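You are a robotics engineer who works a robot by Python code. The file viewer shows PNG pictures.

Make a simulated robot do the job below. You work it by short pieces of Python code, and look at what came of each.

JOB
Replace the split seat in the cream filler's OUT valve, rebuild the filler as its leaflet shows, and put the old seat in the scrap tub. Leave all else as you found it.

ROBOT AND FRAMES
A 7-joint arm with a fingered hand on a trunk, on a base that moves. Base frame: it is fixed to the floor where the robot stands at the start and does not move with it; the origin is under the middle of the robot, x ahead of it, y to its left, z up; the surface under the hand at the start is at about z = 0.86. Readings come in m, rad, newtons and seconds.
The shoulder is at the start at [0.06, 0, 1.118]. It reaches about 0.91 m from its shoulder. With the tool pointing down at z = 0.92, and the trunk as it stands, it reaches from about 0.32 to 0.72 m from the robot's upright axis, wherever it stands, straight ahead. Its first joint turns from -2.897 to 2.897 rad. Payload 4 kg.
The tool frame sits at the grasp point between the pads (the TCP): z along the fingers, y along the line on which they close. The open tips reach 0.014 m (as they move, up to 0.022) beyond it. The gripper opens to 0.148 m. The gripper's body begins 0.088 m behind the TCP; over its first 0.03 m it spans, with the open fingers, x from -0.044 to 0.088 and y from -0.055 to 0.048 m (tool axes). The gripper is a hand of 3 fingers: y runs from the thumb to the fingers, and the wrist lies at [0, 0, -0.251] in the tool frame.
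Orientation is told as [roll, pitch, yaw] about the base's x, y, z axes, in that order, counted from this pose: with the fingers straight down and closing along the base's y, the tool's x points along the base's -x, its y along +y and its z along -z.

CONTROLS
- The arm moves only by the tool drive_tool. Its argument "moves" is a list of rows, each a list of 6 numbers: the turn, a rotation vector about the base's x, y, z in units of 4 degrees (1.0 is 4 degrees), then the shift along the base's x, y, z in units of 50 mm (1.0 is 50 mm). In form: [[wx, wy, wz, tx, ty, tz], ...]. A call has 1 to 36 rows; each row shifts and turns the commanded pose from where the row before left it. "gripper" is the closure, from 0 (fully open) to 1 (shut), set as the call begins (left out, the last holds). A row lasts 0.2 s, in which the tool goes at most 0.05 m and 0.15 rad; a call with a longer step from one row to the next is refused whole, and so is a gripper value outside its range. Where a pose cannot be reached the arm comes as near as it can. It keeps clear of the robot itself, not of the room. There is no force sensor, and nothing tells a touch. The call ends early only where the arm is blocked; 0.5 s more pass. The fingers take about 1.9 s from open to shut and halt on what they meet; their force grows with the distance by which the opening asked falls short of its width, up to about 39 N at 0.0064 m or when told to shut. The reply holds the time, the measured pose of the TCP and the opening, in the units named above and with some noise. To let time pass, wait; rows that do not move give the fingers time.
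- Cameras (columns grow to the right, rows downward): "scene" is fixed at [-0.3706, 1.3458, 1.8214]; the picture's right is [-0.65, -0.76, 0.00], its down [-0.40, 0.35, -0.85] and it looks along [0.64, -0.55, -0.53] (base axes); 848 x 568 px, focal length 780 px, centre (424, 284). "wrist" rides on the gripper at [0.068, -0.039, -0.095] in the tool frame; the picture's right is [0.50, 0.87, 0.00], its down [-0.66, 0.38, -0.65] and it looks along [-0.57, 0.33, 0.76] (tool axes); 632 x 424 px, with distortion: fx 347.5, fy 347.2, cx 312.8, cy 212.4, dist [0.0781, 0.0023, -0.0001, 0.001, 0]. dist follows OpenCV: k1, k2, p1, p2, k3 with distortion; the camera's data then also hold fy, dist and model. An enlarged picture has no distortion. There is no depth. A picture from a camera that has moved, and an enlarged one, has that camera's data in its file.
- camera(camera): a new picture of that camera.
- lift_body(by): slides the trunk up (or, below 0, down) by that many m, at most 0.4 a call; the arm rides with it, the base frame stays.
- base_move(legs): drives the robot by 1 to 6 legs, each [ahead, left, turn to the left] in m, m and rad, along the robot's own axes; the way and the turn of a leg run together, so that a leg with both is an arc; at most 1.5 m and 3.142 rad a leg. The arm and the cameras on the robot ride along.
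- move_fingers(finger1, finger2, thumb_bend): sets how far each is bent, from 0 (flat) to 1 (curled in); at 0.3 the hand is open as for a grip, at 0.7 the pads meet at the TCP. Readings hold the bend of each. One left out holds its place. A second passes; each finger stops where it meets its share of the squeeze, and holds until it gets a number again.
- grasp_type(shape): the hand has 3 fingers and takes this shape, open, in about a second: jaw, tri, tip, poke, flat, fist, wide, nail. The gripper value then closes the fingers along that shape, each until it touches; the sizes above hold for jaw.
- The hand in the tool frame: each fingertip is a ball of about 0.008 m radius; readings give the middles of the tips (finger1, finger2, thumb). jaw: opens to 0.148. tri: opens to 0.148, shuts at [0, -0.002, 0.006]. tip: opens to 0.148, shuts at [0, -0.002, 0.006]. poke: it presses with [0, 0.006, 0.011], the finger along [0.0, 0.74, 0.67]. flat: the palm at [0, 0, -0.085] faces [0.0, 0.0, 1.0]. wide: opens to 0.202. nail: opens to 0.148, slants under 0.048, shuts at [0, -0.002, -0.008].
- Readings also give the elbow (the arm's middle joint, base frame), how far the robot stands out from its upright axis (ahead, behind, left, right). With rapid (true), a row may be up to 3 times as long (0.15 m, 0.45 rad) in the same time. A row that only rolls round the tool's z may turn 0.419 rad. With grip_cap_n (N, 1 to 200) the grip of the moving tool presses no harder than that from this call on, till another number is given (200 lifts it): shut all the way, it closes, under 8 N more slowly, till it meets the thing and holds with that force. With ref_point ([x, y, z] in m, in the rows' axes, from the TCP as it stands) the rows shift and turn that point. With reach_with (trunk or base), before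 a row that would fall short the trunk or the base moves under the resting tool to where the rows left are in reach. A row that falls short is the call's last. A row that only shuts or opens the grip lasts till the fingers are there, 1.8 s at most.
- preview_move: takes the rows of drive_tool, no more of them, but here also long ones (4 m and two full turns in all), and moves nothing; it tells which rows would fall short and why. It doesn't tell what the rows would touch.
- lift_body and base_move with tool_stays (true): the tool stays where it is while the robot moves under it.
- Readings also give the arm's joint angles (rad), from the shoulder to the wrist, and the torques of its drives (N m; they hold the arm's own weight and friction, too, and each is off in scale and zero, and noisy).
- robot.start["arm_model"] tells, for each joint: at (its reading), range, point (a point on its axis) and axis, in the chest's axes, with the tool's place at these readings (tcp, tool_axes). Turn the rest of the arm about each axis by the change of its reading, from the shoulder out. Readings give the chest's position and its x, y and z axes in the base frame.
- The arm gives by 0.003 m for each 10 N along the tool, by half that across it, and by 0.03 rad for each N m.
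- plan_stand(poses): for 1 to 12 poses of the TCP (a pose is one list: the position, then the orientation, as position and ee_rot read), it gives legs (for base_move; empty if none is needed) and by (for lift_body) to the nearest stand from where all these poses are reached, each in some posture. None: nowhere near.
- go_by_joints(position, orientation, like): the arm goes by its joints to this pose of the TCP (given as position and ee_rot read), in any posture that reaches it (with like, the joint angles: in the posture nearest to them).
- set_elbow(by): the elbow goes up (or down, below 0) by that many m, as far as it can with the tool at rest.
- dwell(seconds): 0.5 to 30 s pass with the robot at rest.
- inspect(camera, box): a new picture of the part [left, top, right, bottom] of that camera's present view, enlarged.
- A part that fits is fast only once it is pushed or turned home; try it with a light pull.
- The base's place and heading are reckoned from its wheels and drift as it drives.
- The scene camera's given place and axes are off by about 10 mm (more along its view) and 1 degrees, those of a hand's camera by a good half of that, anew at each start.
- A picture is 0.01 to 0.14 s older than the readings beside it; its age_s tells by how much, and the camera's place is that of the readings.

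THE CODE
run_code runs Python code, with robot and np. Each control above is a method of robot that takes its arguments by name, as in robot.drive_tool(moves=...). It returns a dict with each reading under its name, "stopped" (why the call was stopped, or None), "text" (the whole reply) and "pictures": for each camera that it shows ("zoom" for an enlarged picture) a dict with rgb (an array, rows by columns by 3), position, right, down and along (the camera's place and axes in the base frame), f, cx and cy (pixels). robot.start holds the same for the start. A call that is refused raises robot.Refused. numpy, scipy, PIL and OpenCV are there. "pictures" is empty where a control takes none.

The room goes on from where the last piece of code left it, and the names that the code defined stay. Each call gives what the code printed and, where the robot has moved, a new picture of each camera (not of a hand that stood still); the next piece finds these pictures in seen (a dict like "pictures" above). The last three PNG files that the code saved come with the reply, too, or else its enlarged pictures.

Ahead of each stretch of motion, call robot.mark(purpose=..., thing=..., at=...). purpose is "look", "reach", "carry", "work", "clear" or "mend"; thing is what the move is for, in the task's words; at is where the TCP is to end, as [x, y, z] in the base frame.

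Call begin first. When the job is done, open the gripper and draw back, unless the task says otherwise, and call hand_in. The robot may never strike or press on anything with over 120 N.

Request:
begin()

```text
The code runs in /workdir/runs/start0.
time_s: 0.0
position: [0.3573, -0.0056, 1.3159]
ee_rot: [0.001, -0.001, 0.001]
gripper_width: 0.1479
shape: jaw
bend: [0.3, 0.3, 0.3]
fingertips: [[0.0706, 0.0413, 0.0057], [-0.0716, 0.0409, 0.0061], [0.0005, -0.0819, 0.0065]]
joint angles: [-0.901, -0.197, -0.73, 1.47, -0.134, 1.819, -1.424]
joint torques: [-0.19, -2.44, 0.89, -5.6, -0.03, 0.04, -0.01]
elbow: [0.0522, -0.0449, 1.4515]
trunk travel left (down, up): [-0.553, 0.037]
robot x, y, heading: [-0.0007, -0.0012, -0.001]
stands out: [0.44, 0.285, 0.342, 0.261]
chest position: [0.0005, -0.0003, 1.1178]
chest axes: [[1.0, 0.0, 0.0], [0.0, 1.0, -0.0001], [0.0, 0.0001, 1.0]]
at 0 s; pictures: scene, wrist
```

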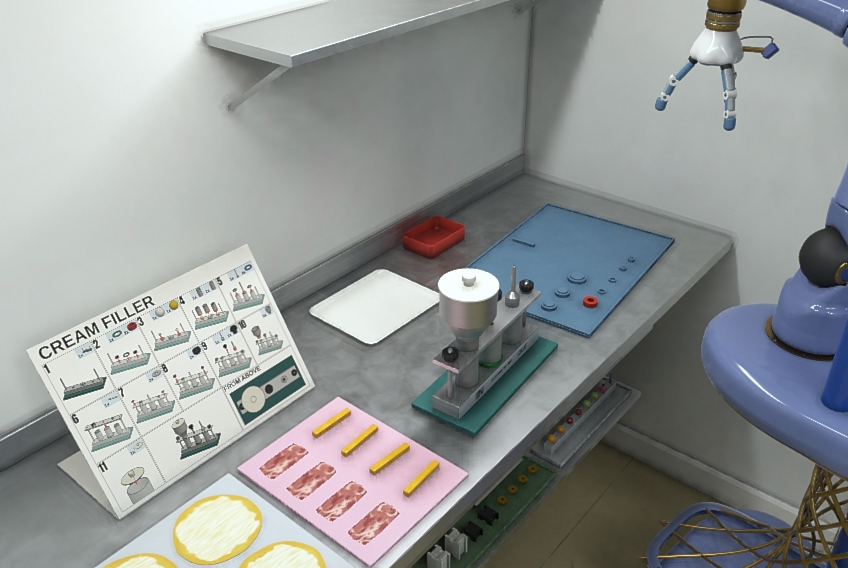

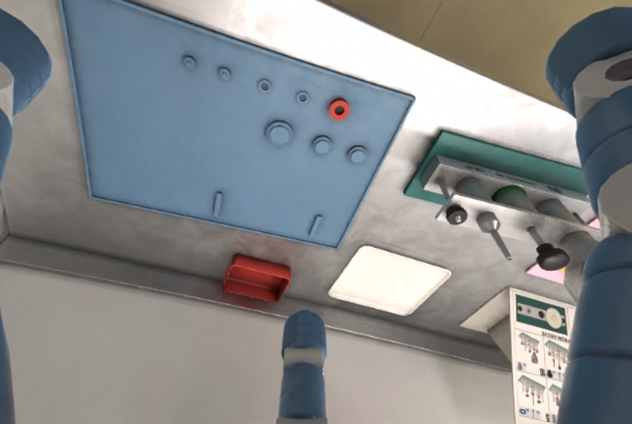

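```python
from PIL import Image
print(robot.start.keys())
print(robot.start['arm_model'])
def sv(p,name):
    Image.fromarray(np.asarray(p['rgb']).astype(np.uint8)).save(name)
r=robot.inspect(camera='scene',box=[20,235,325,525]); p=r['pictures']['zoom']; print(p['rgb'].shape, {k:v for k,v in p.items() if k!='rgb'}); sv(p,'a.png')
r=robot.inspect(camera='scene',box=[400,250,580,440]); p=r['pictures']['zoom']; sv(p,'b.png')
r=robot.inspect(camera='scene',box=[490,195,690,345]); p=r['pictures']['zoom']; sv(p,'c.png')
print(r['text'])
```

```text
dict_keys(['stopped', 'text', 'time_s', 'position', 'ee_rot', 'gripper_width', 'shape', 'bend', 'fingertips', 'joint angles', 'joint torques', 'elbow', 'trunk travel left (down, up)', 'robot x, y, heading', 'stands out', 'chest position', 'chest axes', 'pictures', 'arm_model'])
{'at': [-0.90094, -0.19687, -0.7299, 1.46887, -0.13491, 1.81793, -1.42332], 'range': [[-2.86234, 2.86234], [-1.46608, 2.05949], [-2.56563, 2.56563], [0.03491, 2.56563], [-2.86234, 2.86234], [-2.00713, 2.00713], [-3.00197, 3.00197]], 'point': [[0.06, -0.0001, -0.1617], [0.06, -0.0001, 0.0002], [0.0477, -0.0155, 0.0992], [0.0548, -0.0459, 0.3356], [0.146, -0.0373, 0.396], [0.3569, -0.0059, 0.4498], [0.3569, -0.0059, 0.3798]], 'axis': [[0.0, 0.0001, -1.0], [-0.7839, 0.6209, 0.0], [-0.1214, -0.1534, 0.9807], [-0.1783, 0.9753, 0.1305], [0.9591, 0.1426, 0.2447], [-0.147, 0.9891, 0.0], [0.0001, 0.0, -1.0]], 'slides': [False, False, False, False, False, False, False], 'tcp': [0.3569, -0.0059, 0.1992], 'tool_axes': [[-1.0, -0.0001, -0.0001], [-0.0001, 1.0, 0.0], [0.0001, 0.0, -1.0]]}
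(568, 848, 3) {'position': array([-0.3706,  1.3458,  1.8214]), 'right': array([-0.6532, -0.7572,  0.    ]), 'down': array([-0.4032,  0.3479, -0.8464]), 'along': array([ 0.6409, -0.5529, -0.5326]), 'f': 1528.3, 'cx': 830.5, 'cy': 96.0, 'age_s': 0.098}
3.79 times; it has an f, cx and cy of its own
at 0 s; pictures: a.png, b.png, c.png
```

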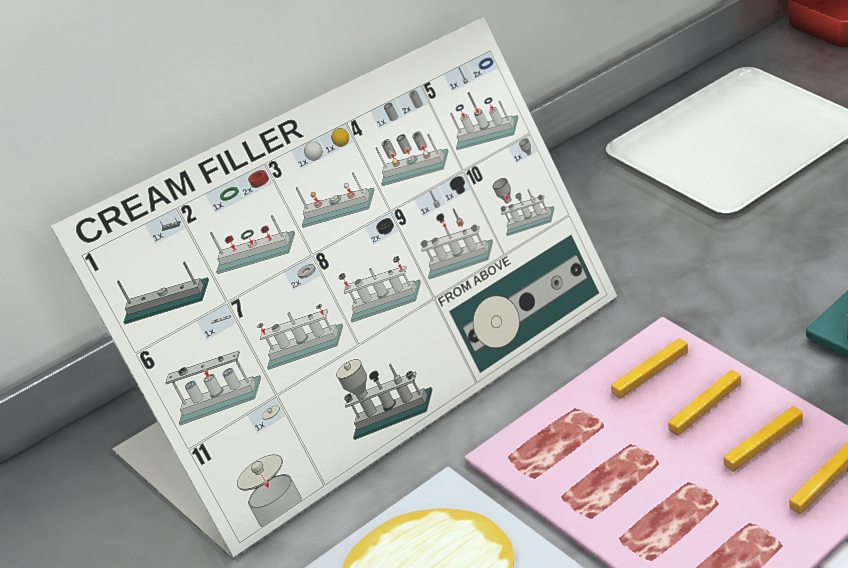

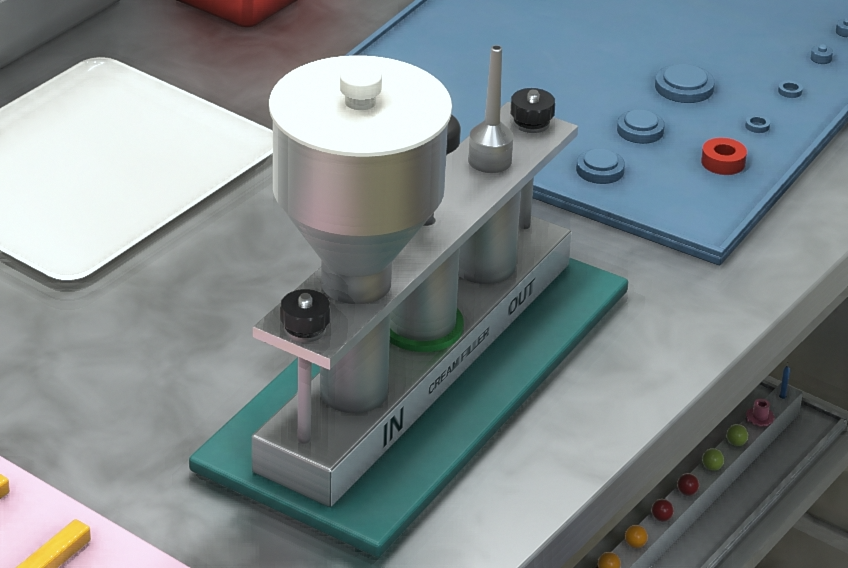

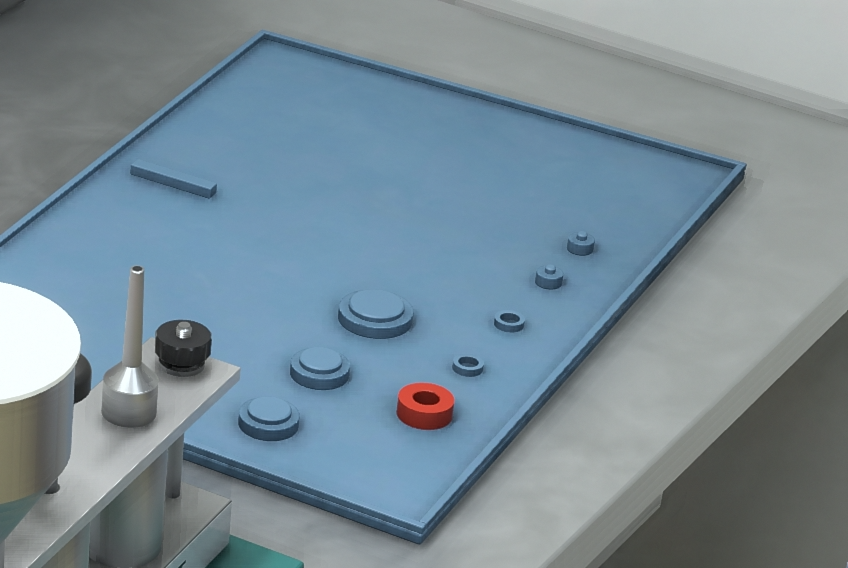

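```python
r=robot.inspect(camera='scene',box=[35,300,175,415]); sv(r['pictures']['zoom'],'a.png')
r=robot.inspect(camera='scene',box=[140,255,285,360]); sv(r['pictures']['zoom'],'b.png')
r=robot.inspect(camera='scene',box=[60,360,215,465]); sv(r['pictures']['zoom'],'c.png')
```

```text
at 0 s; pictures: a.png, b.png, c.png
```

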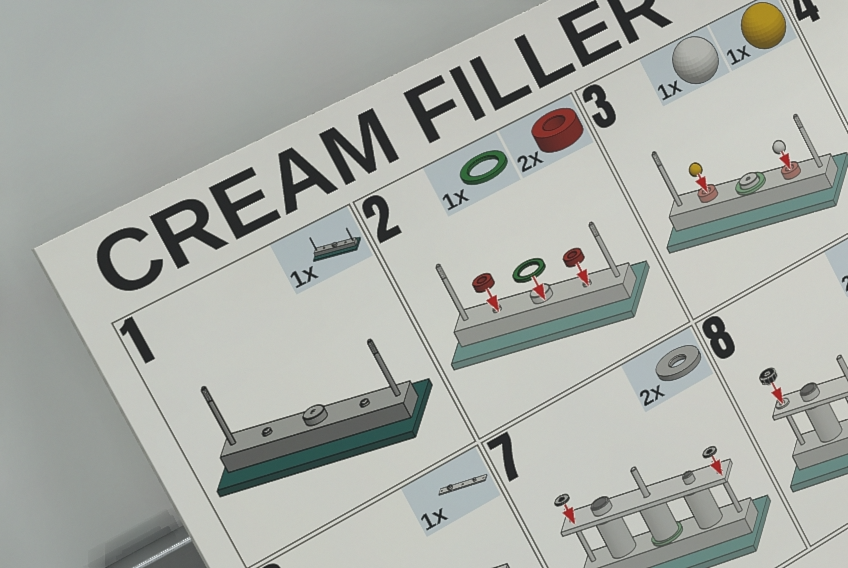

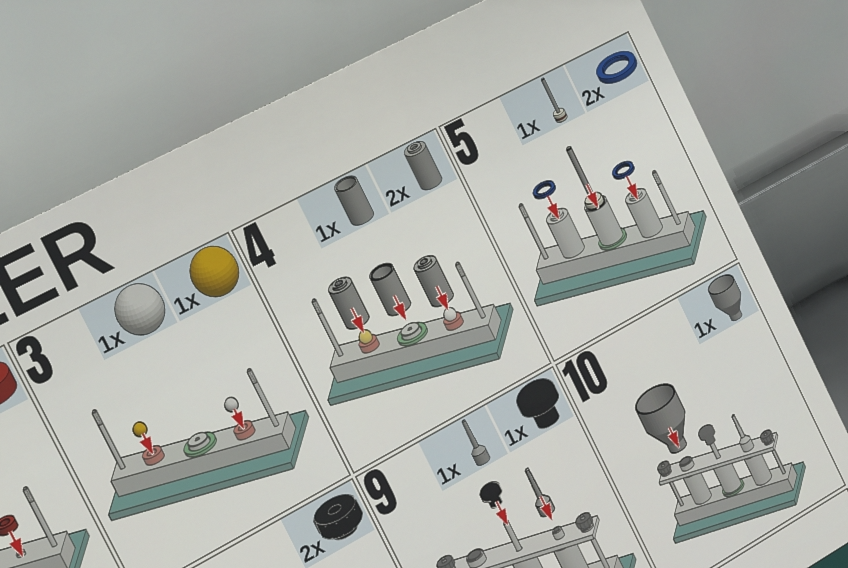

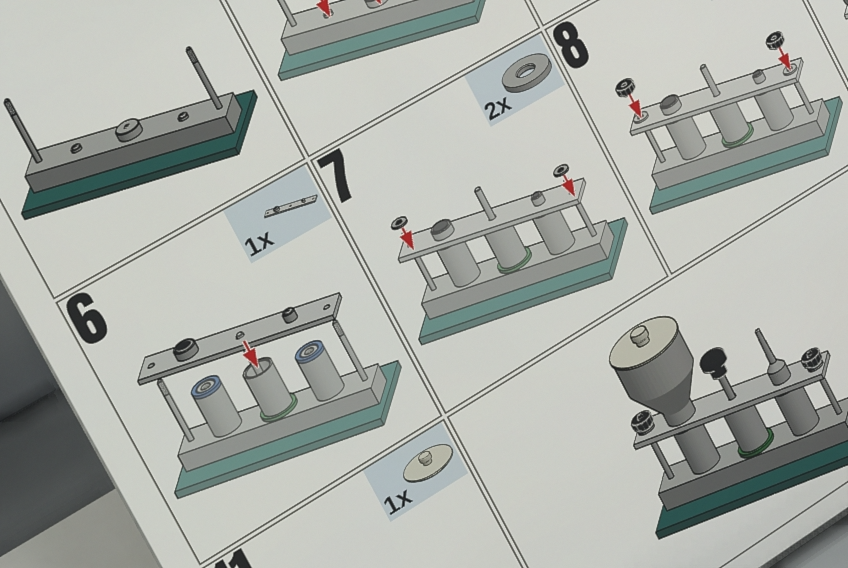

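```python
r=robot.inspect(camera='scene',box=[165,305,305,405]); sv(r['pictures']['zoom'],'a.png')
r=robot.inspect(camera='scene',box=[160,350,315,465]); sv(r['pictures']['zoom'],'b.png')
r=robot.inspect(camera='scene',box=[90,410,240,515]); sv(r['pictures']['zoom'],'c.png')
```

```text
at 0 s; pictures: a.png, b.png, c.png
```

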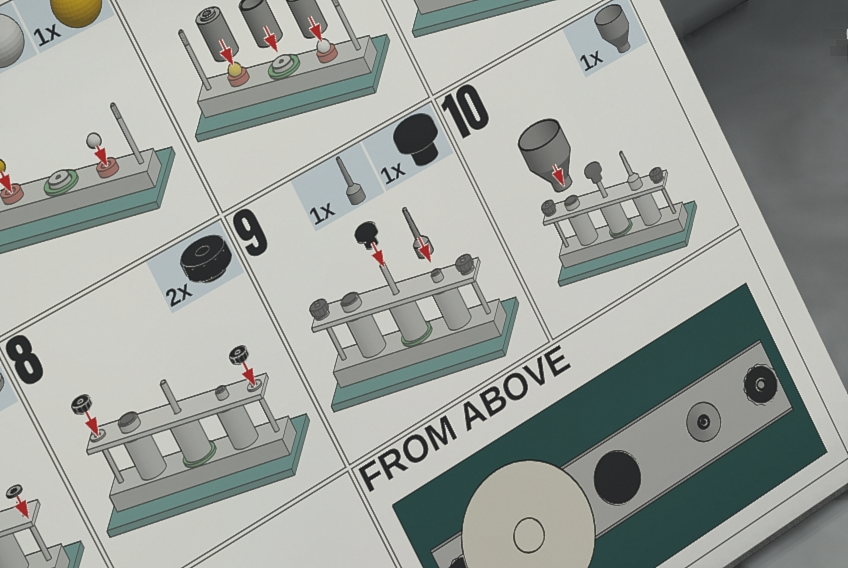

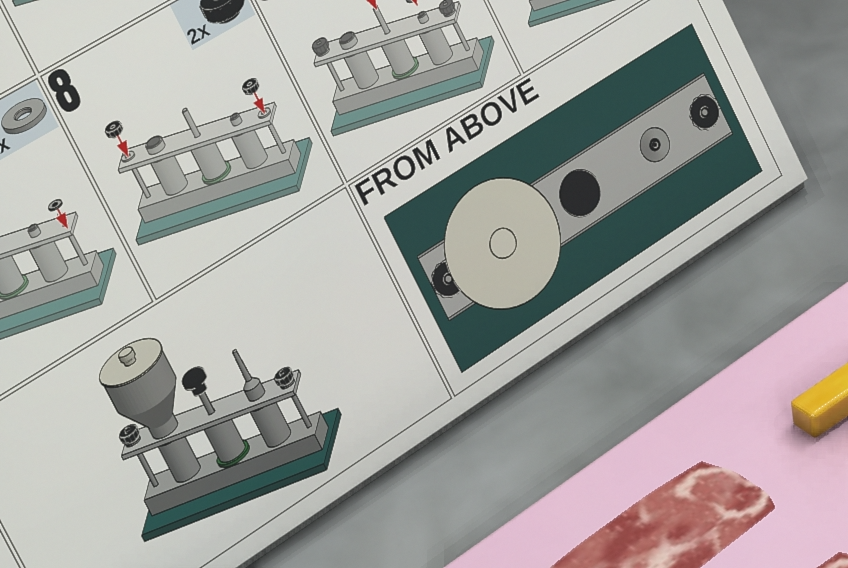

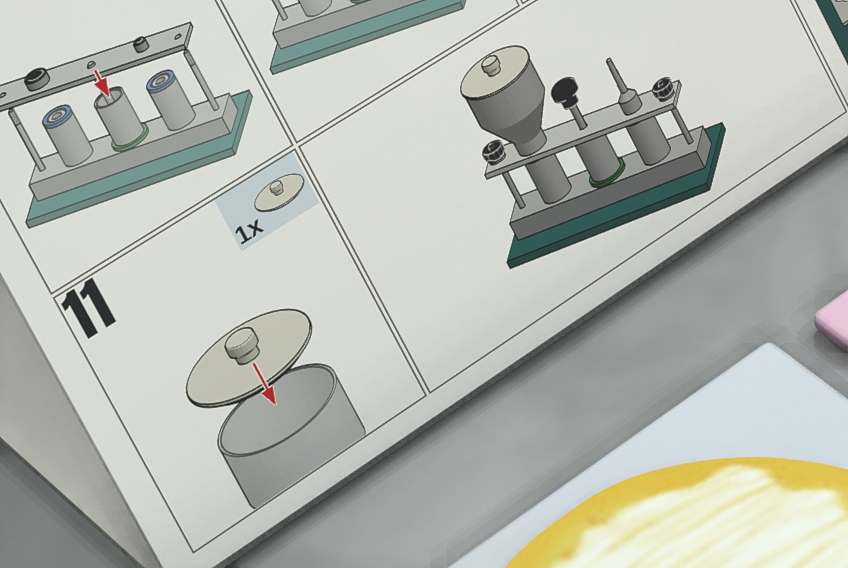

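```python
S0=robot.start['pictures']
for k,p in S0.items(): print(k,{a:b for a,b in p.items() if a!='rgb'})
Z={}
r=robot.inspect(camera='wrist',box=[400,120,620,300]); Z['w0_filler']=r['pictures']['zoom']; sv(Z['w0_filler'],'a.png')
r=robot.inspect(camera='wrist',box=[170,40,390,190]); Z['w0_mat']=r['pictures']['zoom']; sv(Z['w0_mat'],'b.png')
r=robot.inspect(camera='wrist',box=[190,170,470,330]); Z['w0_back']=r['pictures']['zoom']; sv(Z['w0_back'],'c.png')
for k,p in Z.items(): print(k,{a:b for a,b in p.items() if a!='rgb'})
```

```text
scene {'position': array([-0.3706,  1.3458,  1.8214]), 'right': array([-0.6532, -0.7572,  0.    ]), 'down': array([-0.4032,  0.3479, -0.8464]), 'along': array([ 0.6409, -0.5529, -0.5326]), 'f': 780.3, 'cx': 424.0, 'cy': 284.0, 'age_s': 0.098}
wrist {'position': array([ 0.2884, -0.0452,  1.4126]), 'right': array([-4.997e-01,  8.663e-01, -4.000e-04]), 'down': array([0.6549, 0.3781, 0.6543]), 'along': array([ 0.5669,  0.3266, -0.7562]), 'f': 347.5, 'cx': 312.8, 'cy': 212.4, 'fy': 347.2, 'dist': array([ 0.0781,  0.0023, -0.0001,  0.001 ,  0.    ]), 'model': 'radial', 'age_s': 0.092}
w0_filler {'position': array([ 0.2884, -0.0452,  1.4126]), 'right': array([-4.997e-01,  8.663e-01, -4.000e-04]), 'down': array([0.6549, 0.3781, 0.6543]), 'along': array([ 0.5669,  0.3266, -0.7562]), 'f': 821.1, 'cx': -101.2, 'cy': 216.2, 'age_s': 0.092}
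w0_mat {'position': array([ 0.2884, -0.0452,  1.4126]), 'right': array([-4.997e-01,  8.663e-01, -4.000e-04]), 'down': array([0.6549, 0.3781, 0.6543]), 'along': array([ 0.5669,  0.3266, -0.7562]), 'f': 995.2, 'cx': 407.9, 'cy': 484.8, 'age_s': 0.092}
w0_back {'position': array([ 0.2884, -0.0452,  1.4126]), 'right': array([-4.997e-01,  8.663e-01, -4.000e-04]), 'down': array([0.6549, 0.3781, 0.6543]), 'along': array([ 0.5669,  0.3266, -0.7562]), 'f': 795.3, 'cx': 278.3, 'cy': 125.6, 'age_s': 0.092}
at 0 s; pictures: a.png, b.png, c.png
```

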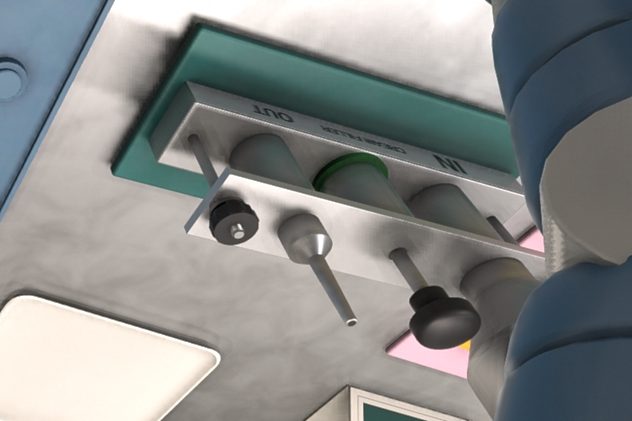

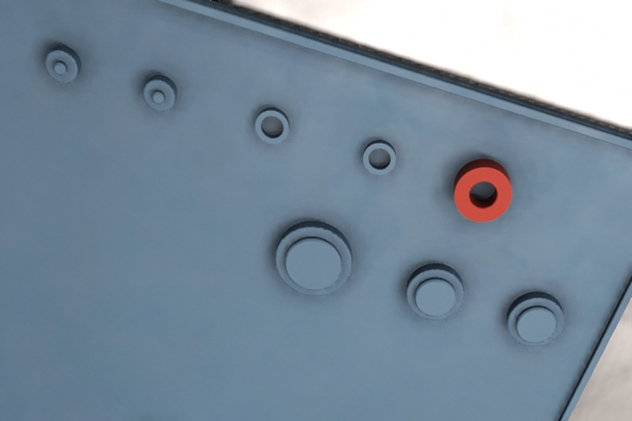

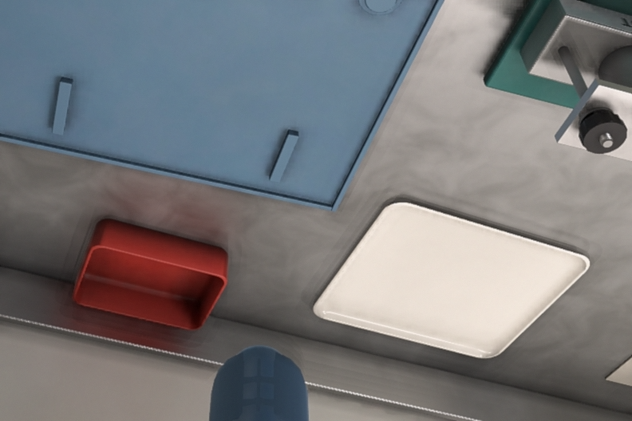

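```python
import cv2
from scipy.spatial.transform import Rotation as Rot
from scipy.optimize import least_squares
np.set_printoptions(precision=4,suppress=True,linewidth=150)
def ray(p,u,v):
    fx=p['f']; fy=p.get('fy',fx)
    if 'dist' in p:
        K=np.array([[fx,0,p['cx']],[0,fy,p['cy']],[0,0,1.]])
        x,y=cv2.undistortPoints(np.array([[[u,v]]],float),K,np.array(p['dist'],float))[0,0]
    else: x,y=(u-p['cx'])/fx,(v-p['cy'])/fy
    d=np.array(p['along'])+x*np.array(p['right'])+y*np.array(p['down'])
    return np.array(p['position'],float),d/np.linalg.norm(d)
def onz(p,u,v,z):
    o,d=ray(p,u,v); return o+d*(z-o[2])/d[2]
def proj(p,P):
    P=np.atleast_2d(np.array(P,float))-np.array(p['position'])
    x=P@p['right']; y=P@p['down']; z=P@p['along']
    x=x/z;y=y/z
    if 'dist' in p:
        k1,k2,p1,p2,k3=p['dist']; r2=x*x+y*y; g=1+k1*r2+k2*r2*r2+k3*r2**3
        x,y=x*g+2*p1*x*y+p2*(r2+2*x*x), y*g+p1*(r2+2*y*y)+2*p2*x*y
    return np.stack([p['cx']+p['f']*x,p['cy']+p.get('fy',p['f'])*y],1)
def tri(*obs):
    A=np.zeros((3,3));b=np.zeros(3);R=[]
    for p,u,v in obs:
        o,d=ray(p,u,v);M=np.eye(3)-np.outer(d,d);A+=M;b+=M@o;R.append((o,M))
    X=np.linalg.solve(A,b)
    return X,[round(float(np.linalg.norm(M@(X-o))),4) for o,M in R]
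def zoom(cam,box,name=None,key=None):
    p=robot.inspect(camera=cam,box=[float(b) for b in box])['pictures']['zoom']
    if name: sv(p,name)
    if key: Z[key]=p
    return p
zoom('scene',[400,250,580,440],key='s_fill'); zoom('scene',[490,195,690,345],key='s_mat')
sf,sm,wf,wm,wb=Z['s_fill'],Z['s_mat'],Z['w0_filler'],Z['w0_mat'],Z['w0_back']
print('nozzle tip',tri((sf,497,48),(wf,352,322)))
print('stud OUT top',tri((sf,534,92),(wf,239,232)))
print('seat top',tri((sm,426,398),(wm,483,195)))
print('peg L',tri((sm,376,305),(wm,314,264)))
print('peg M',tri((sm,320,360),(wm,435,298)))
print('peg R',tri((sm,269,409),(wm,536,325)))
print('ring1',tri((sm,468,362),(wm,379,159)))
print('ring2',tri((sm,509,317),(wm,272,127)))
print('pin1',tri((sm,550,268),(wm,158,97)))
print('pin2',tri((sm,582,235),(wm,60,69)))
print('bridge corner near OUT top',tri((sf,577,124),(wf,229,172)))
print('base corner near OUT top',tri((sf,570,231),(wf,195,101)))
print('green corner near OUT',tri((sf,628,281),(wf,203,27)))
zoom('scene',[480,255,560,325],'a.png','s_out'); zoom('scene',[425,320,505,400],'b.png','s_in'); zoom('scene',[425,255,515,340],'c.png','s_hop')
```

```text
nozzle tip (array([0.4781, 0.3906, 1.0672]), [0.003, 0.003])
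stud OUT top (array([0.4914, 0.3344, 1.0039]), [0.0015, 0.0015])
seat top (array([0.4846, 0.1178, 0.8663]), [0.0009, 0.0009])
peg L (array([0.5755, 0.0534, 0.8622]), [0.0008, 0.0008])
peg M (array([0.557 , 0.1292, 0.8633]), [0.0003, 0.0003])
peg R (array([0.5404, 0.1945, 0.8649]), [0.0007, 0.0007])
ring1 (array([0.4998, 0.0569, 0.858 ]), [0.0016, 0.0016])
ring2 (array([ 0.5149, -0.0038,  0.8577]), [0.0027, 0.0027])
pin1 (array([ 0.53  , -0.0651,  0.8618]), [0.0033, 0.0033])
pin2 (array([ 0.5429, -0.1162,  0.8607]), [0.0035, 0.0035])
bridge corner near OUT top (array([0.469 , 0.3128, 0.9794]), [0.0003, 0.0003])
base corner near OUT top (array([0.4675, 0.3127, 0.8935]), [0.0013, 0.0013])
green corner near OUT (array([0.4275, 0.2937, 0.8635]), [0.0006, 0.0006])
at 0 s; pictures: a.png, b.png, c.png
```

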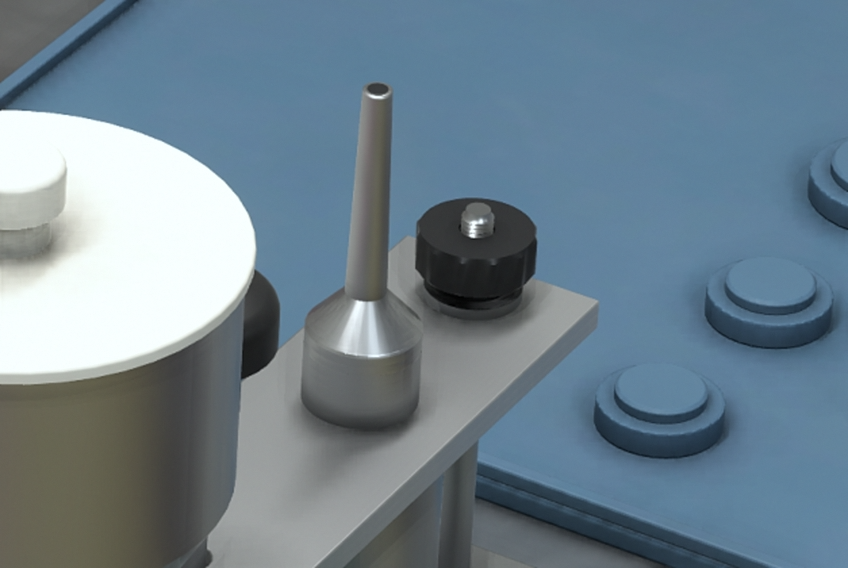

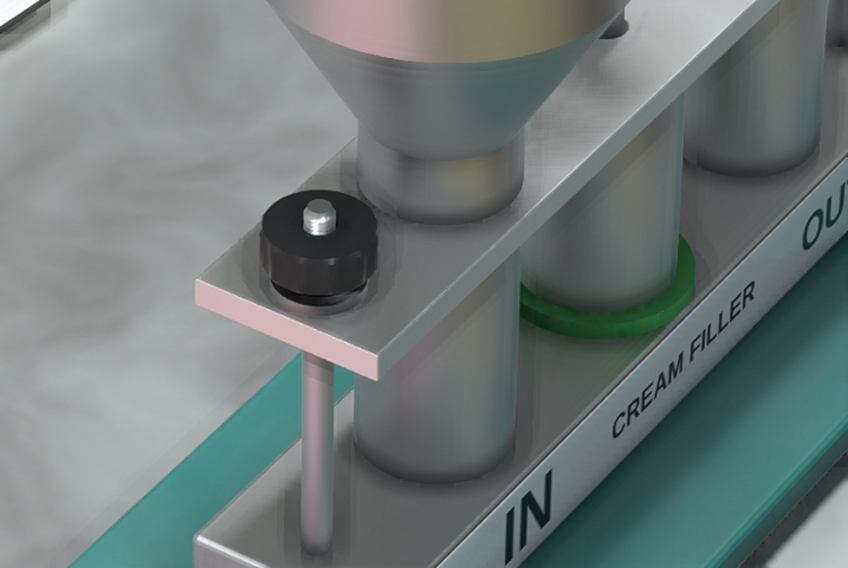

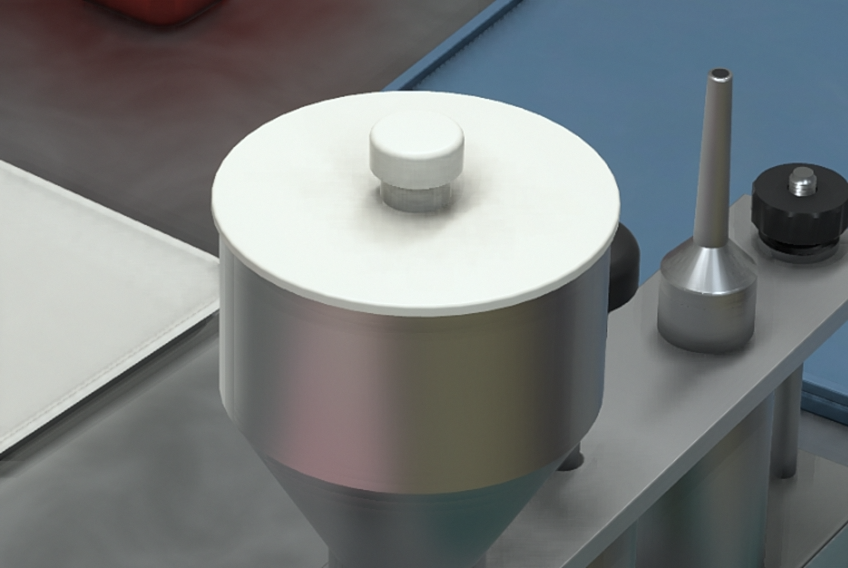

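```python
so,si,sh=Z['s_out'],Z['s_in'],Z['s_hop']
zb=0.9794
for n,(p,u,v) in dict(c_out_near=(so,598,301),c_out_far=(so,407,237),c_in_near=(si,378,355),c_in_far=(si,196,280)).items(): print(n,onz(p,u,v,zb))
print('stud tops',onz(so,478,209,1.0039),onz(si,319,206,1.0039))
def height_over(p,u,v,xy):
    o,d=ray(p,u,v); t=((np.array(xy)-o[:2])@d[:2])/(d[:2]@d[:2]); X=o+t*d; return X
def dia(p,u1,u2,P):
    return (u2-u1)/p['f']*((np.array(P)-p['position'])@p['along'])
A=onz(so,478,209,1.0039);B=onz(si,319,206,1.0039)
ax=(B-A)/np.linalg.norm(B-A); print(np.linalg.norm(B-A),ax,np.degrees(np.arctan2(ax[1],ax[0])))
def on_plane(p,u,v):
    n=np.array([ax[1],-ax[0],0]);o,d=ray(p,u,v);X=o+d*((A-o)@n)/(d@n);return X,(X-A)@ax
for n,a in dict(noztip=(so,378,90),lidknob=(sh,417,134),lidc=(sh,416,199),rodhole=(sh,566,460)).items(): print(n,on_plane(*a))
print('nut',dia(so,416,537,A),'washer',dia(so,424,524,A),'stud',dia(so,462,494,A),'nozzle',dia(so,302,422,A+ax*.055))
H=on_plane(sh,416,199)[0]
print('lid',dia(sh,211,621,H),'hopper',dia(sh,219,609,H-[0,0,.02]),'lidknob',dia(sh,370,465,H))
print('tube',dia(si,355,516,B-ax*.055-[0,0,.08]),'neck',dia(si,357,524,B-ax*.055))
print('seat',dia(sm,397,454,[0.4846, 0.1178, 0.8663]))
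for n,(u,v) in dict(t1=(309,309),t2=(380,269),t3=(446,297),t4=(375,346),m1=(548,204),m2=(674,238),m3=(589,336),tub=(435,240),ctr1=(735,235),ctr2=(525,173),g1=(413,406),g2=(473,435),g3=(557,343)).items(): print(n,onz(S0['scene'],u,v,0.855))
print(onz(wb,397,203,.86),onz(wb,590,258,.86),onz(wb,491,359,.86),onz(wb,312,309,.86))
print('bars',onz(wb,65,78,.862),onz(wb,58,134,.862),onz(wb,293,130,.862),onz(wb,275,180,.862),onz(sm,133,165,.862),onz(sm,215,187,.862))
```

```text
c_out_near [0.4668 0.3142 0.9794]
c_out_far [0.5178 0.3282 0.9794]
c_in_near [0.3929 0.6085 0.9794]
c_in_far [0.4441 0.6224 0.9794]
stud tops [0.4895 0.3353 1.0039] [0.4228 0.6012 1.0039]
0.2740744763560872 [-0.2432  0.97    0.    ] 104.0731287300783
noztip (array([0.4756, 0.3906, 1.0655]), np.float64(0.05691971227719794))
lidknob (array([0.4359, 0.5491, 1.1277]), np.float64(0.22037754241307267))
lidc (array([0.436 , 0.5485, 1.1078]), np.float64(0.21971871901674395))
rodhole (array([0.457 , 0.4648, 0.9765]), np.float64(0.13345630912993087))
nut 0.029532433014751242 washer 0.02440696943367871 stud 0.007810230218777188 nozzle 0.028566853380594
lid 0.10520244777083906 hopper 0.10086736066021426 lidknob 0.02437617692251149
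tube 0.0417402436974531 neck 0.04201138794987293
seat 0.03348477780485329
t1 [0.8799 0.6031 0.855 ]
t2 [0.9124 0.3783 0.855 ]
t3 [0.7179 0.341  0.855 ]
t4 [0.6764 0.5762 0.855 ]
m1 [ 0.8833 -0.1909  0.855 ]
m2 [ 0.5411 -0.2879  0.855 ]
m3 [0.4102 0.214  0.855 ]
tub [0.9337 0.1834 0.855 ]
ctr1 [ 0.4475 -0.421   0.855 ]
ctr2 [ 1.0682 -0.2963  0.855 ]
g1 [0.4826 0.6368 0.855 ]
g2 [0.3536 0.606  0.855 ]
g3 [0.4378 0.2837 0.855 ]
[0.7321 0.3479 0.86  ] [0.6982 0.5771 0.86  ] [0.9009 0.6102 0.86  ] [0.9245 0.3661 0.86  ]
bars [0.7465 0.0044 0.862 ] [0.8118 0.0214 0.862 ] [0.699 0.207 0.862] [0.7634 0.2248 0.862 ] [0.8    0.0364 0.862 ] [0.7435 0.0171 0.862 ]
at 0 s; pictures: none, as the robot has not moved
```

```python
zoom('scene',[420,280,848,568],'a.png','s_body'); zoom('scene',[630,0,830,140],'b.png','s_hand'); zoom('scene',[660,150,848,480],'c.png','s_disc')
nn=np.array([ax[1],-ax[0],0]); 
def na(P): return np.array([P@nn,P@ax,P[2]])
print(na(onz(S0['scene'],735,235,.85)),na(onz(S0['scene'],380,566,.85)))
for z in (.8,.85,.9,.95): print(z,[onz(S0['scene'],u,v,z)[:2] for u,v in [(702,340),(745,304),(730,400),(790,445),(848,472)]])
for z in (.1,.2,.3): print(z,[onz(S0['scene'],u,v,z)[:2] for u,v in [(648,550),(700,506),(780,512)]])
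```

```text
[ 0.3336 -0.5271  0.85  ] [0.4573 0.8136 0.85  ]
0.8 [array([ 0.2822, -0.0274]), array([ 0.2962, -0.2306]), array([0.1333, 0.1077]), array([-0.0076,  0.138 ]), array([-0.1087,  0.1247])]
0.85 [array([0.2503, 0.0398]), array([ 0.2635, -0.1534]), array([0.1086, 0.1683]), array([-0.0254,  0.1972]), array([-0.1216,  0.1845])]
0.9 [array([0.2183, 0.1071]), array([ 0.2309, -0.0763]), array([0.0839, 0.2289]), array([-0.0432,  0.2563]), array([-0.1344,  0.2443])]
0.95 [array([0.1864, 0.1743]), array([0.1983, 0.0009]), array([0.0593, 0.2895]), array([-0.0609,  0.3154]), array([-0.1472,  0.304 ])]
0.1 [array([ 0.2917, -0.0203]), array([ 0.2863, -0.2606]), array([ 0.1262, -0.4127])]
0.2 [array([0.2532, 0.059 ]), array([ 0.2482, -0.1673]), array([ 0.0973, -0.3105])]
0.3 [array([0.2148, 0.1384]), array([ 0.21 , -0.074]), array([ 0.0685, -0.2084])]
at 0 s; pictures: a.png, b.png, c.png
```

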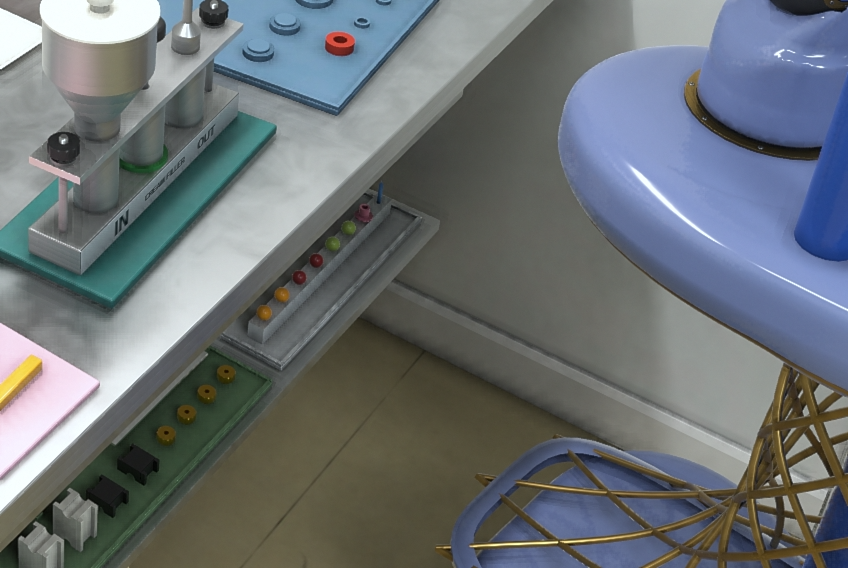

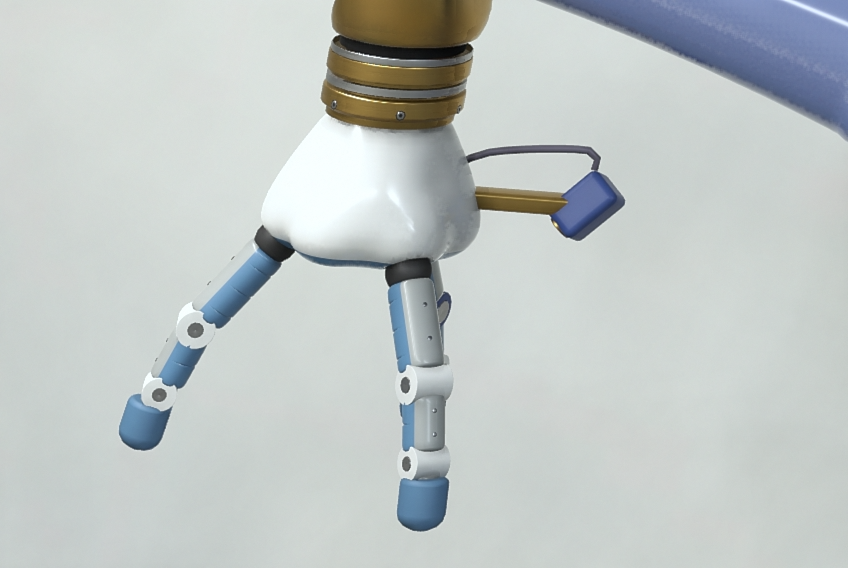

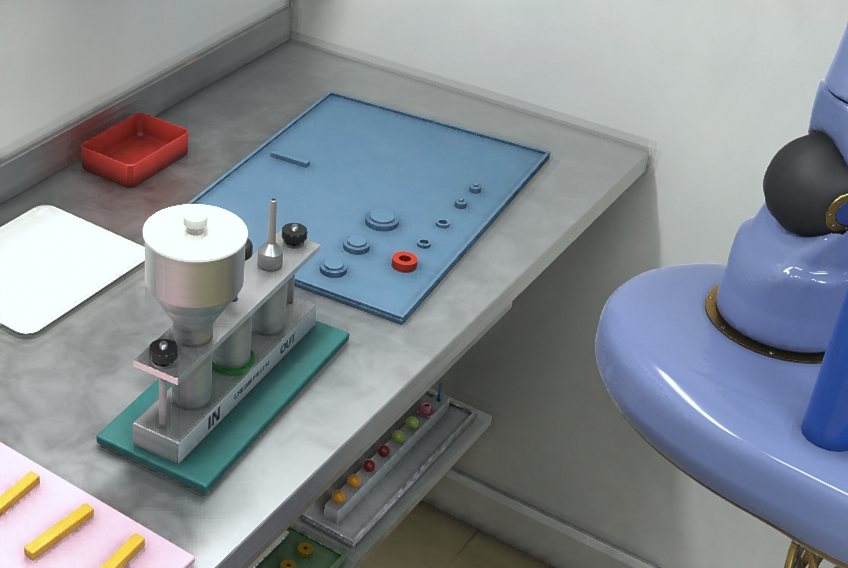

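```python
sb,sd=Z['s_body'],Z['s_disc']
print('edge top',[onz(sb,u,v,.85) for u,v in [(0,512),(200,318),(380,158),(530,0)]])
print('edge top',[onz(sd,u,v,.85) for u,v in [(648,160),(505,290),(240,552)]])
print('edge wrist',[onz(S0['wrist'],u,v,.85) for u,v in [(320,0),(420,47),(560,108)]])
for z in (.5,.6,.7): print('shelf',z,[onz(sb,u,v,z)[:2] for u,v in [(438,221),(280,385),(110,568)]])
zoom('wrist',[300,0,632,150],'a.png')
zoom('scene',[640,440,848,568],'b.png','s_base')
M=robot.start['arm_model']
print(robot.plan_stand(poses=[[0.42,0.6,1.0,0,0,0],[0.436,0.548,1.16,0,0,0],[0.755,0.115,0.87,0,0,0],[0.543,-0.116,0.87,0,0,0]]))
```

```text
edge top [array([0.2457, 0.8263, 0.85  ]), array([0.2922, 0.5509, 0.85  ]), array([0.3326, 0.2402, 0.85  ]), array([ 0.4073, -0.1431,  0.85  ])]
edge top [array([ 0.4342, -0.3854,  0.85  ]), array([0.3706, 0.0582, 0.85  ]), array([0.2705, 0.6345, 0.85  ])]
edge wrist [array([0.3706, 0.0131, 0.85  ]), array([0.3479, 0.173 , 0.85  ]), array([0.3113, 0.4355, 0.85  ])]
shelf 0.5 [array([ 0.4513, -0.107 ]), array([0.3941, 0.2751]), array([0.3406, 0.5998])]
shelf 0.6 [array([0.3891, 0.0029]), array([0.3363, 0.3561]), array([0.2868, 0.6563])]
shelf 0.7 [array([0.3269, 0.1129]), array([0.2784, 0.4371]), array([0.233 , 0.7127])]
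{'stopped': None, 'text': 'legs: [[0.3, 0.3, 0.0]]\nby: -0.2', 'legs': [[0.3, 0.3, 0.0]], 'by': -0.2, 'pictures': {}}
at 0 s; pictures: scene, wrist, a.png, b.png
```

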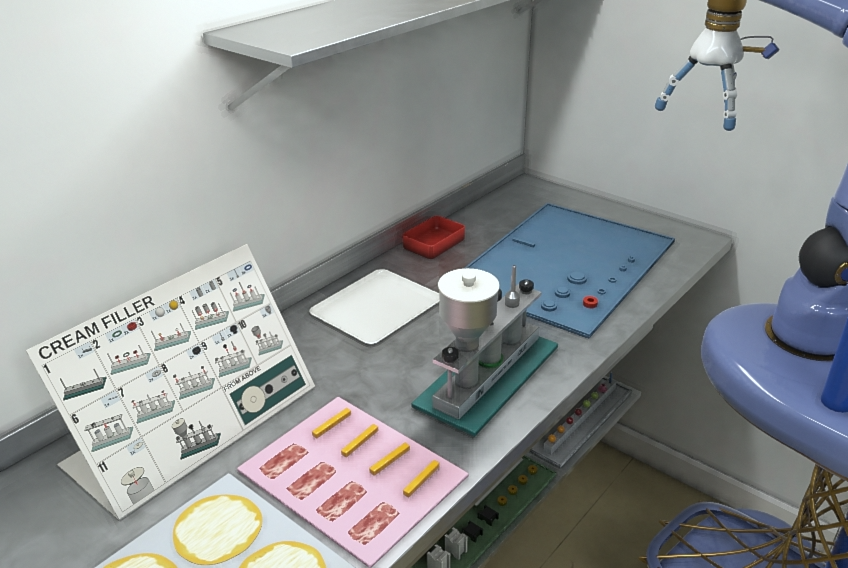

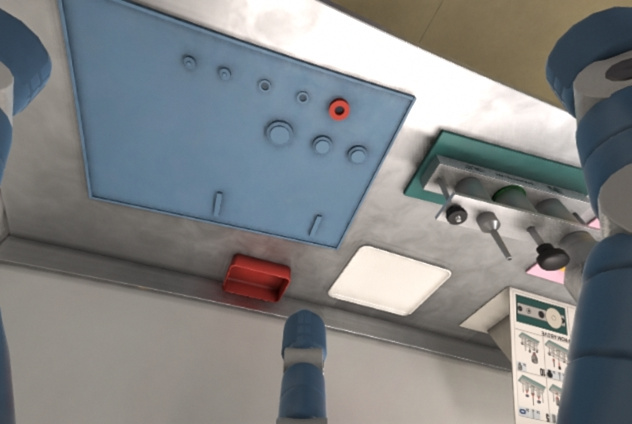

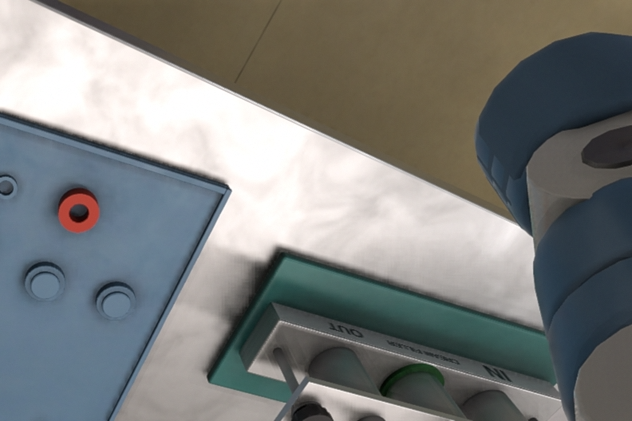

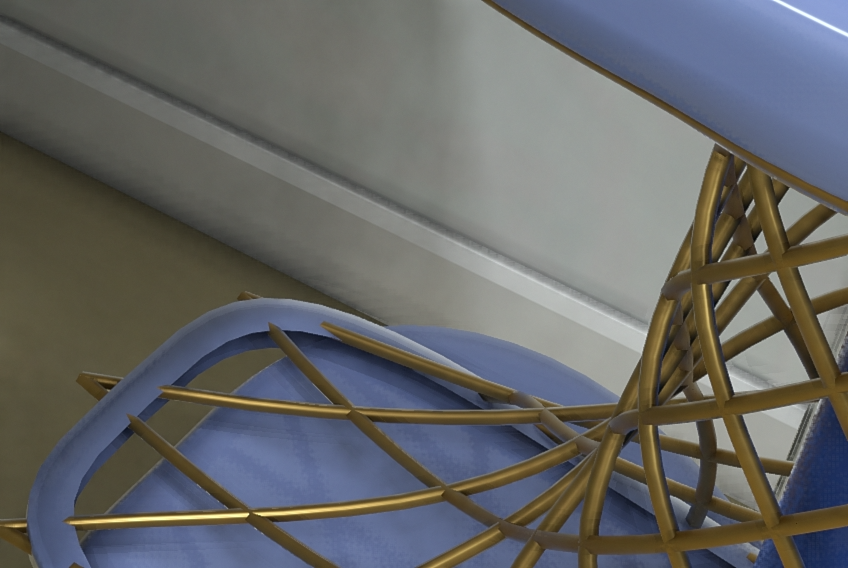

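```python
shd=Z['s_hand']; T0=np.array(robot.start['position'])
def on_vplane(p,u,v,P0,az):
    e=np.array([np.cos(az),np.sin(az),0]);n=np.array([-e[1],e[0],0]);o,d=ray(p,u,v);X=o+d*((P0-o)@n)/(d@n);return np.array([(X-P0)@e,P0[2]-X[2]])
for n,(u,v) in dict(base=(274,243),j2=(196,330),j3=(159,395),tip=(140,430),cam_low=(575,240),cam_out=(624,203)).items(): print(n,on_vplane(shd,u,v,T0,np.radians(30)))
print('finger1 tip proj',proj(shd,T0+[-.0706,.0413,-.0057]),'finger2',proj(shd,T0+[.0716,.0409,-.0061]))
c=np.array([.988,.156,0]);
W=onz(S0['scene'],525,173,.85);print('wall c',W@c)
o,d=ray(S0['scene'],204,38);X=o+d*((W+c*.01-o)@c)/(d@c);print('shelf back corner',X,'front corner',onz(S0['scene'],290,60,X[2]),onz(S0['scene'],290,60,X[2])@c)
zoom('scene',[535,255,615,320],'a.png','s_pegs'); zoom('wrist',[255,80,375,175],'b.png','w0_pegs'); zoom('scene',[140,300,215,365],'c.png')
```

```text
base [ 0.0502 -0.0853]
j2 [ 0.0776 -0.042 ]
j3 [ 0.0892 -0.0094]
tip [0.0952 0.0084]
cam_low [-0.0763 -0.0987]
cam_out [-0.0926 -0.1166]
finger1 tip proj [[438.7466 508.8993]] finger2 [[168.3692 428.0971]]
wall c 1.0152328905930523
shelf back corner [0.9214 0.7364 1.4608] front corner [0.7112 0.6949 1.4608] 0.8110423335995403
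at 0 s; pictures: a.png, b.png, c.png
```

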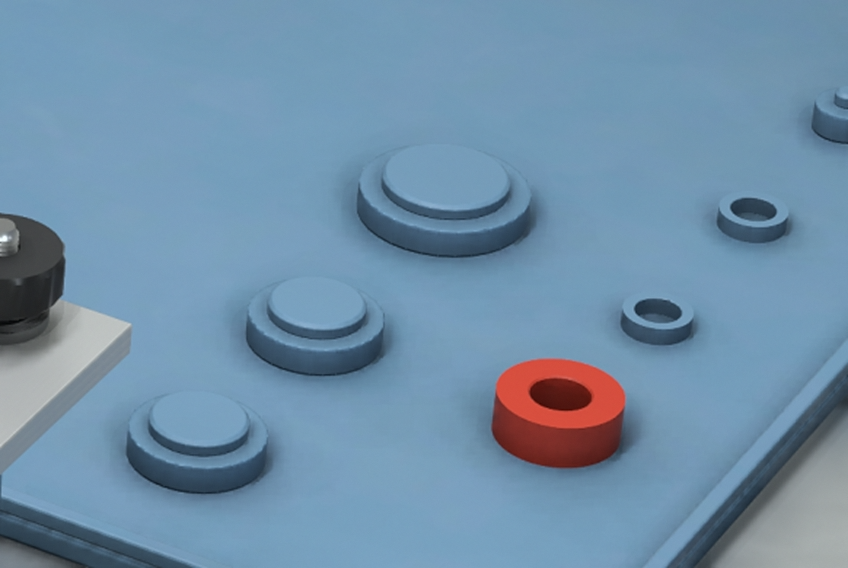

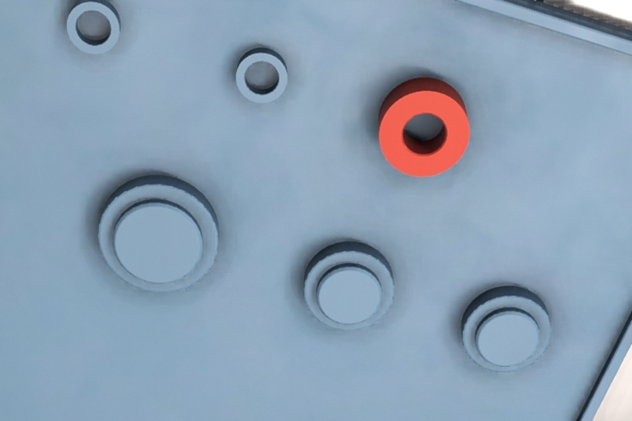

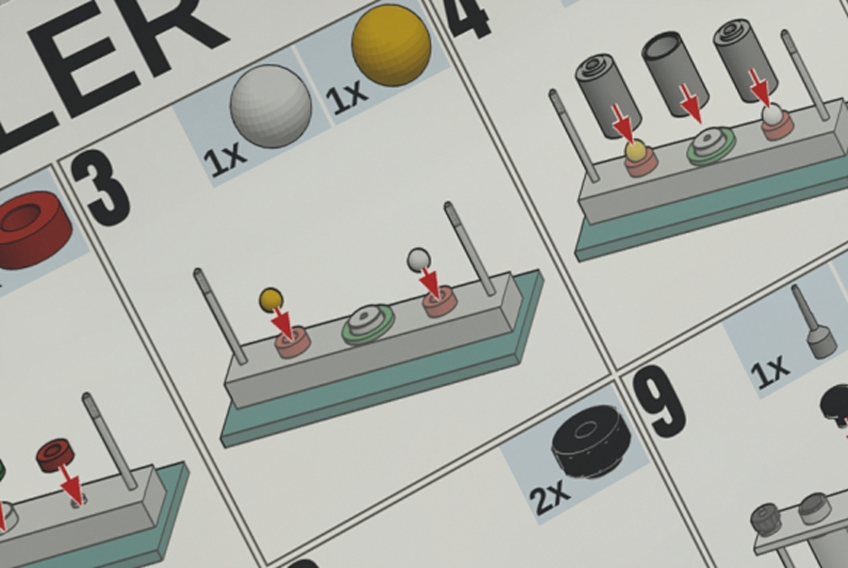

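```python
R0=np.diag([-1.,1,-1])
def Rof(e): return Rot.from_euler('xyz',e).as_matrix()@R0
ST={k:robot.start[k] for k in robot.start if k!='arm_model'}
LOG=[]
def upd(r,show=True):
    global ST
    ST=r; LOG.append({k:v for k,v in r.items() if k!='pictures'})
    if show: st()
    return r
def st():
    r=ST
    print('t',r['time_s'],'p',np.array(r['position']),'rot',np.degrees(r['ee_rot']).round(2),'w',r['gripper_width'],'stop',r['stopped'])
    print('   q',r['joint angles'],'tau',r['joint torques'])
def gw(w): return float(np.clip(1-w/0.148,0,1))
r=robot.camera(camera='wrist'); print(r.keys(), r['text']); print([robot.camera(camera='wrist')['pictures']['wrist']['position'] for i in range(3)])
robot.mark(purpose='reach',thing='cream filler',at=[0.427,0.193,1.316])
r=upd(robot.base_move(legs=[[0.083,0.137,0.157]])); print(r['text'])
```

```text
dict_keys(['stopped', 'text', 'taken', 'pictures']) taken
[array([ 0.2884, -0.0452,  1.4126]), array([ 0.2884, -0.0452,  1.4126]), array([ 0.2884, -0.0452,  1.4126])]
t 2.0 p [0.4256 0.1976 1.3169] rot [0.   0.   8.94] w 0.1479 stop None
   q [-0.901, -0.197, -0.73, 1.47, -0.134, 1.819, -1.424] tau [0.07, -2.62, 0.95, -5.64, -0.06, 0.04, 0.01]
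time_s: 2.0
position: [0.4256, 0.1976, 1.3169]
ee_rot: [0.0, 0.0, 0.156]
gripper_width: 0.1479
shape: jaw
bend: [0.3, 0.3, 0.3]
fingertips: [[0.0706, 0.0413, 0.0057], [-0.0716, 0.0409, 0.0061], [0.0005, -0.0819, 0.0065]]
joint angles: [-0.901, -0.197, -0.73, 1.47, -0.134, 1.819, -1.424]
joint torques: [0.07, -2.62, 0.95, -5.64, -0.06, 0.04, 0.01]
elbow: [0.1322, 0.11, 1.4555]
trunk travel left (down, up): [-0.553, 0.037]
robot x, y, heading: [0.0674, 0.1447, 0.155]
stands out: [0.44, 0.347, 0.342, 0.3]
chest position: [0.071, 0.1476, 1.1177]
chest axes: [[0.9876, 0.1569, -0.0001], [-0.1569, 0.9876, -0.0002], [0.0, 0.0002, 1.0]]
at 2 s; pictures: scene, wrist
```

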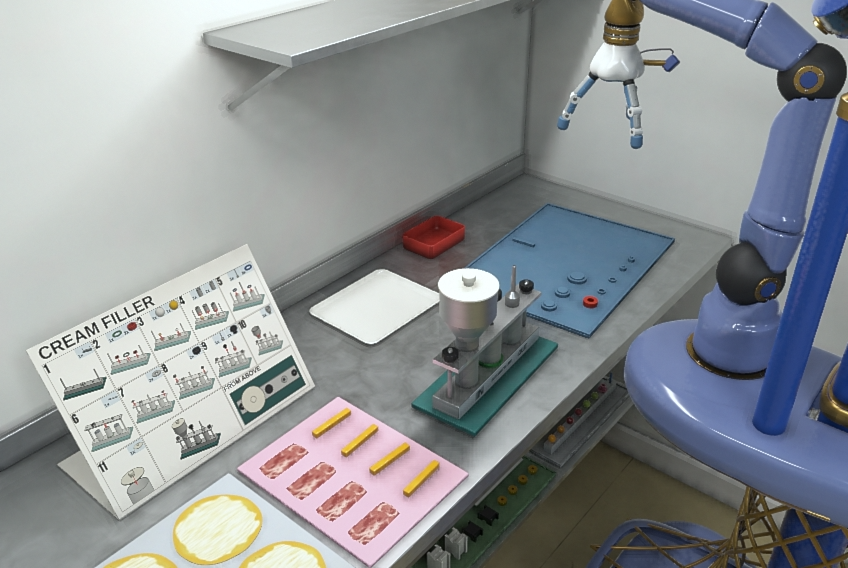

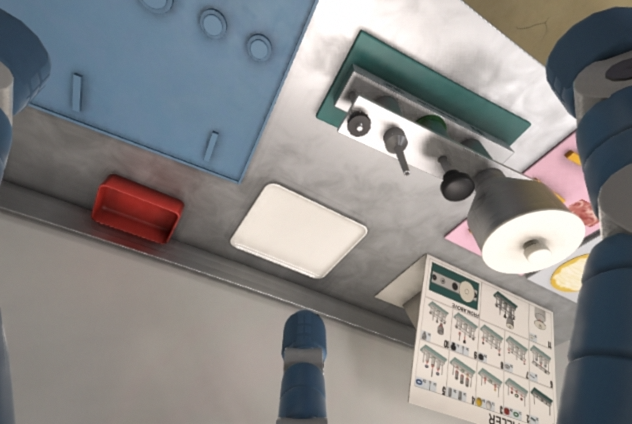

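```python
POSE={}
def Tnow(): return np.array(ST['position'],float),Rof(ST['ee_rot'])
_zoom=zoom
def zoom(cam,box,name=None,key=None):
    p=_zoom(cam,box,name,key)
    p['T']=Tnow(); p['cam']=cam
    return p
for k in ('w0_filler','w0_mat','w0_back','w0_pegs'): Z[k]['T']=(T0,Rof(robot.start['ee_rot'])); Z[k]['cam']='wrist'
zoom('wrist',[310,70,490,200],'a.png','w1_out'); zoom('wrist',[420,145,610,285],'b.png','w1_hop'); zoom('wrist',[50,0,300,190],'c.png','w1_mat')
zoom('scene',[540,20,700,160],None,'s_hand1')
```

```text
at 2 s; pictures: a.png, b.png, c.png
```

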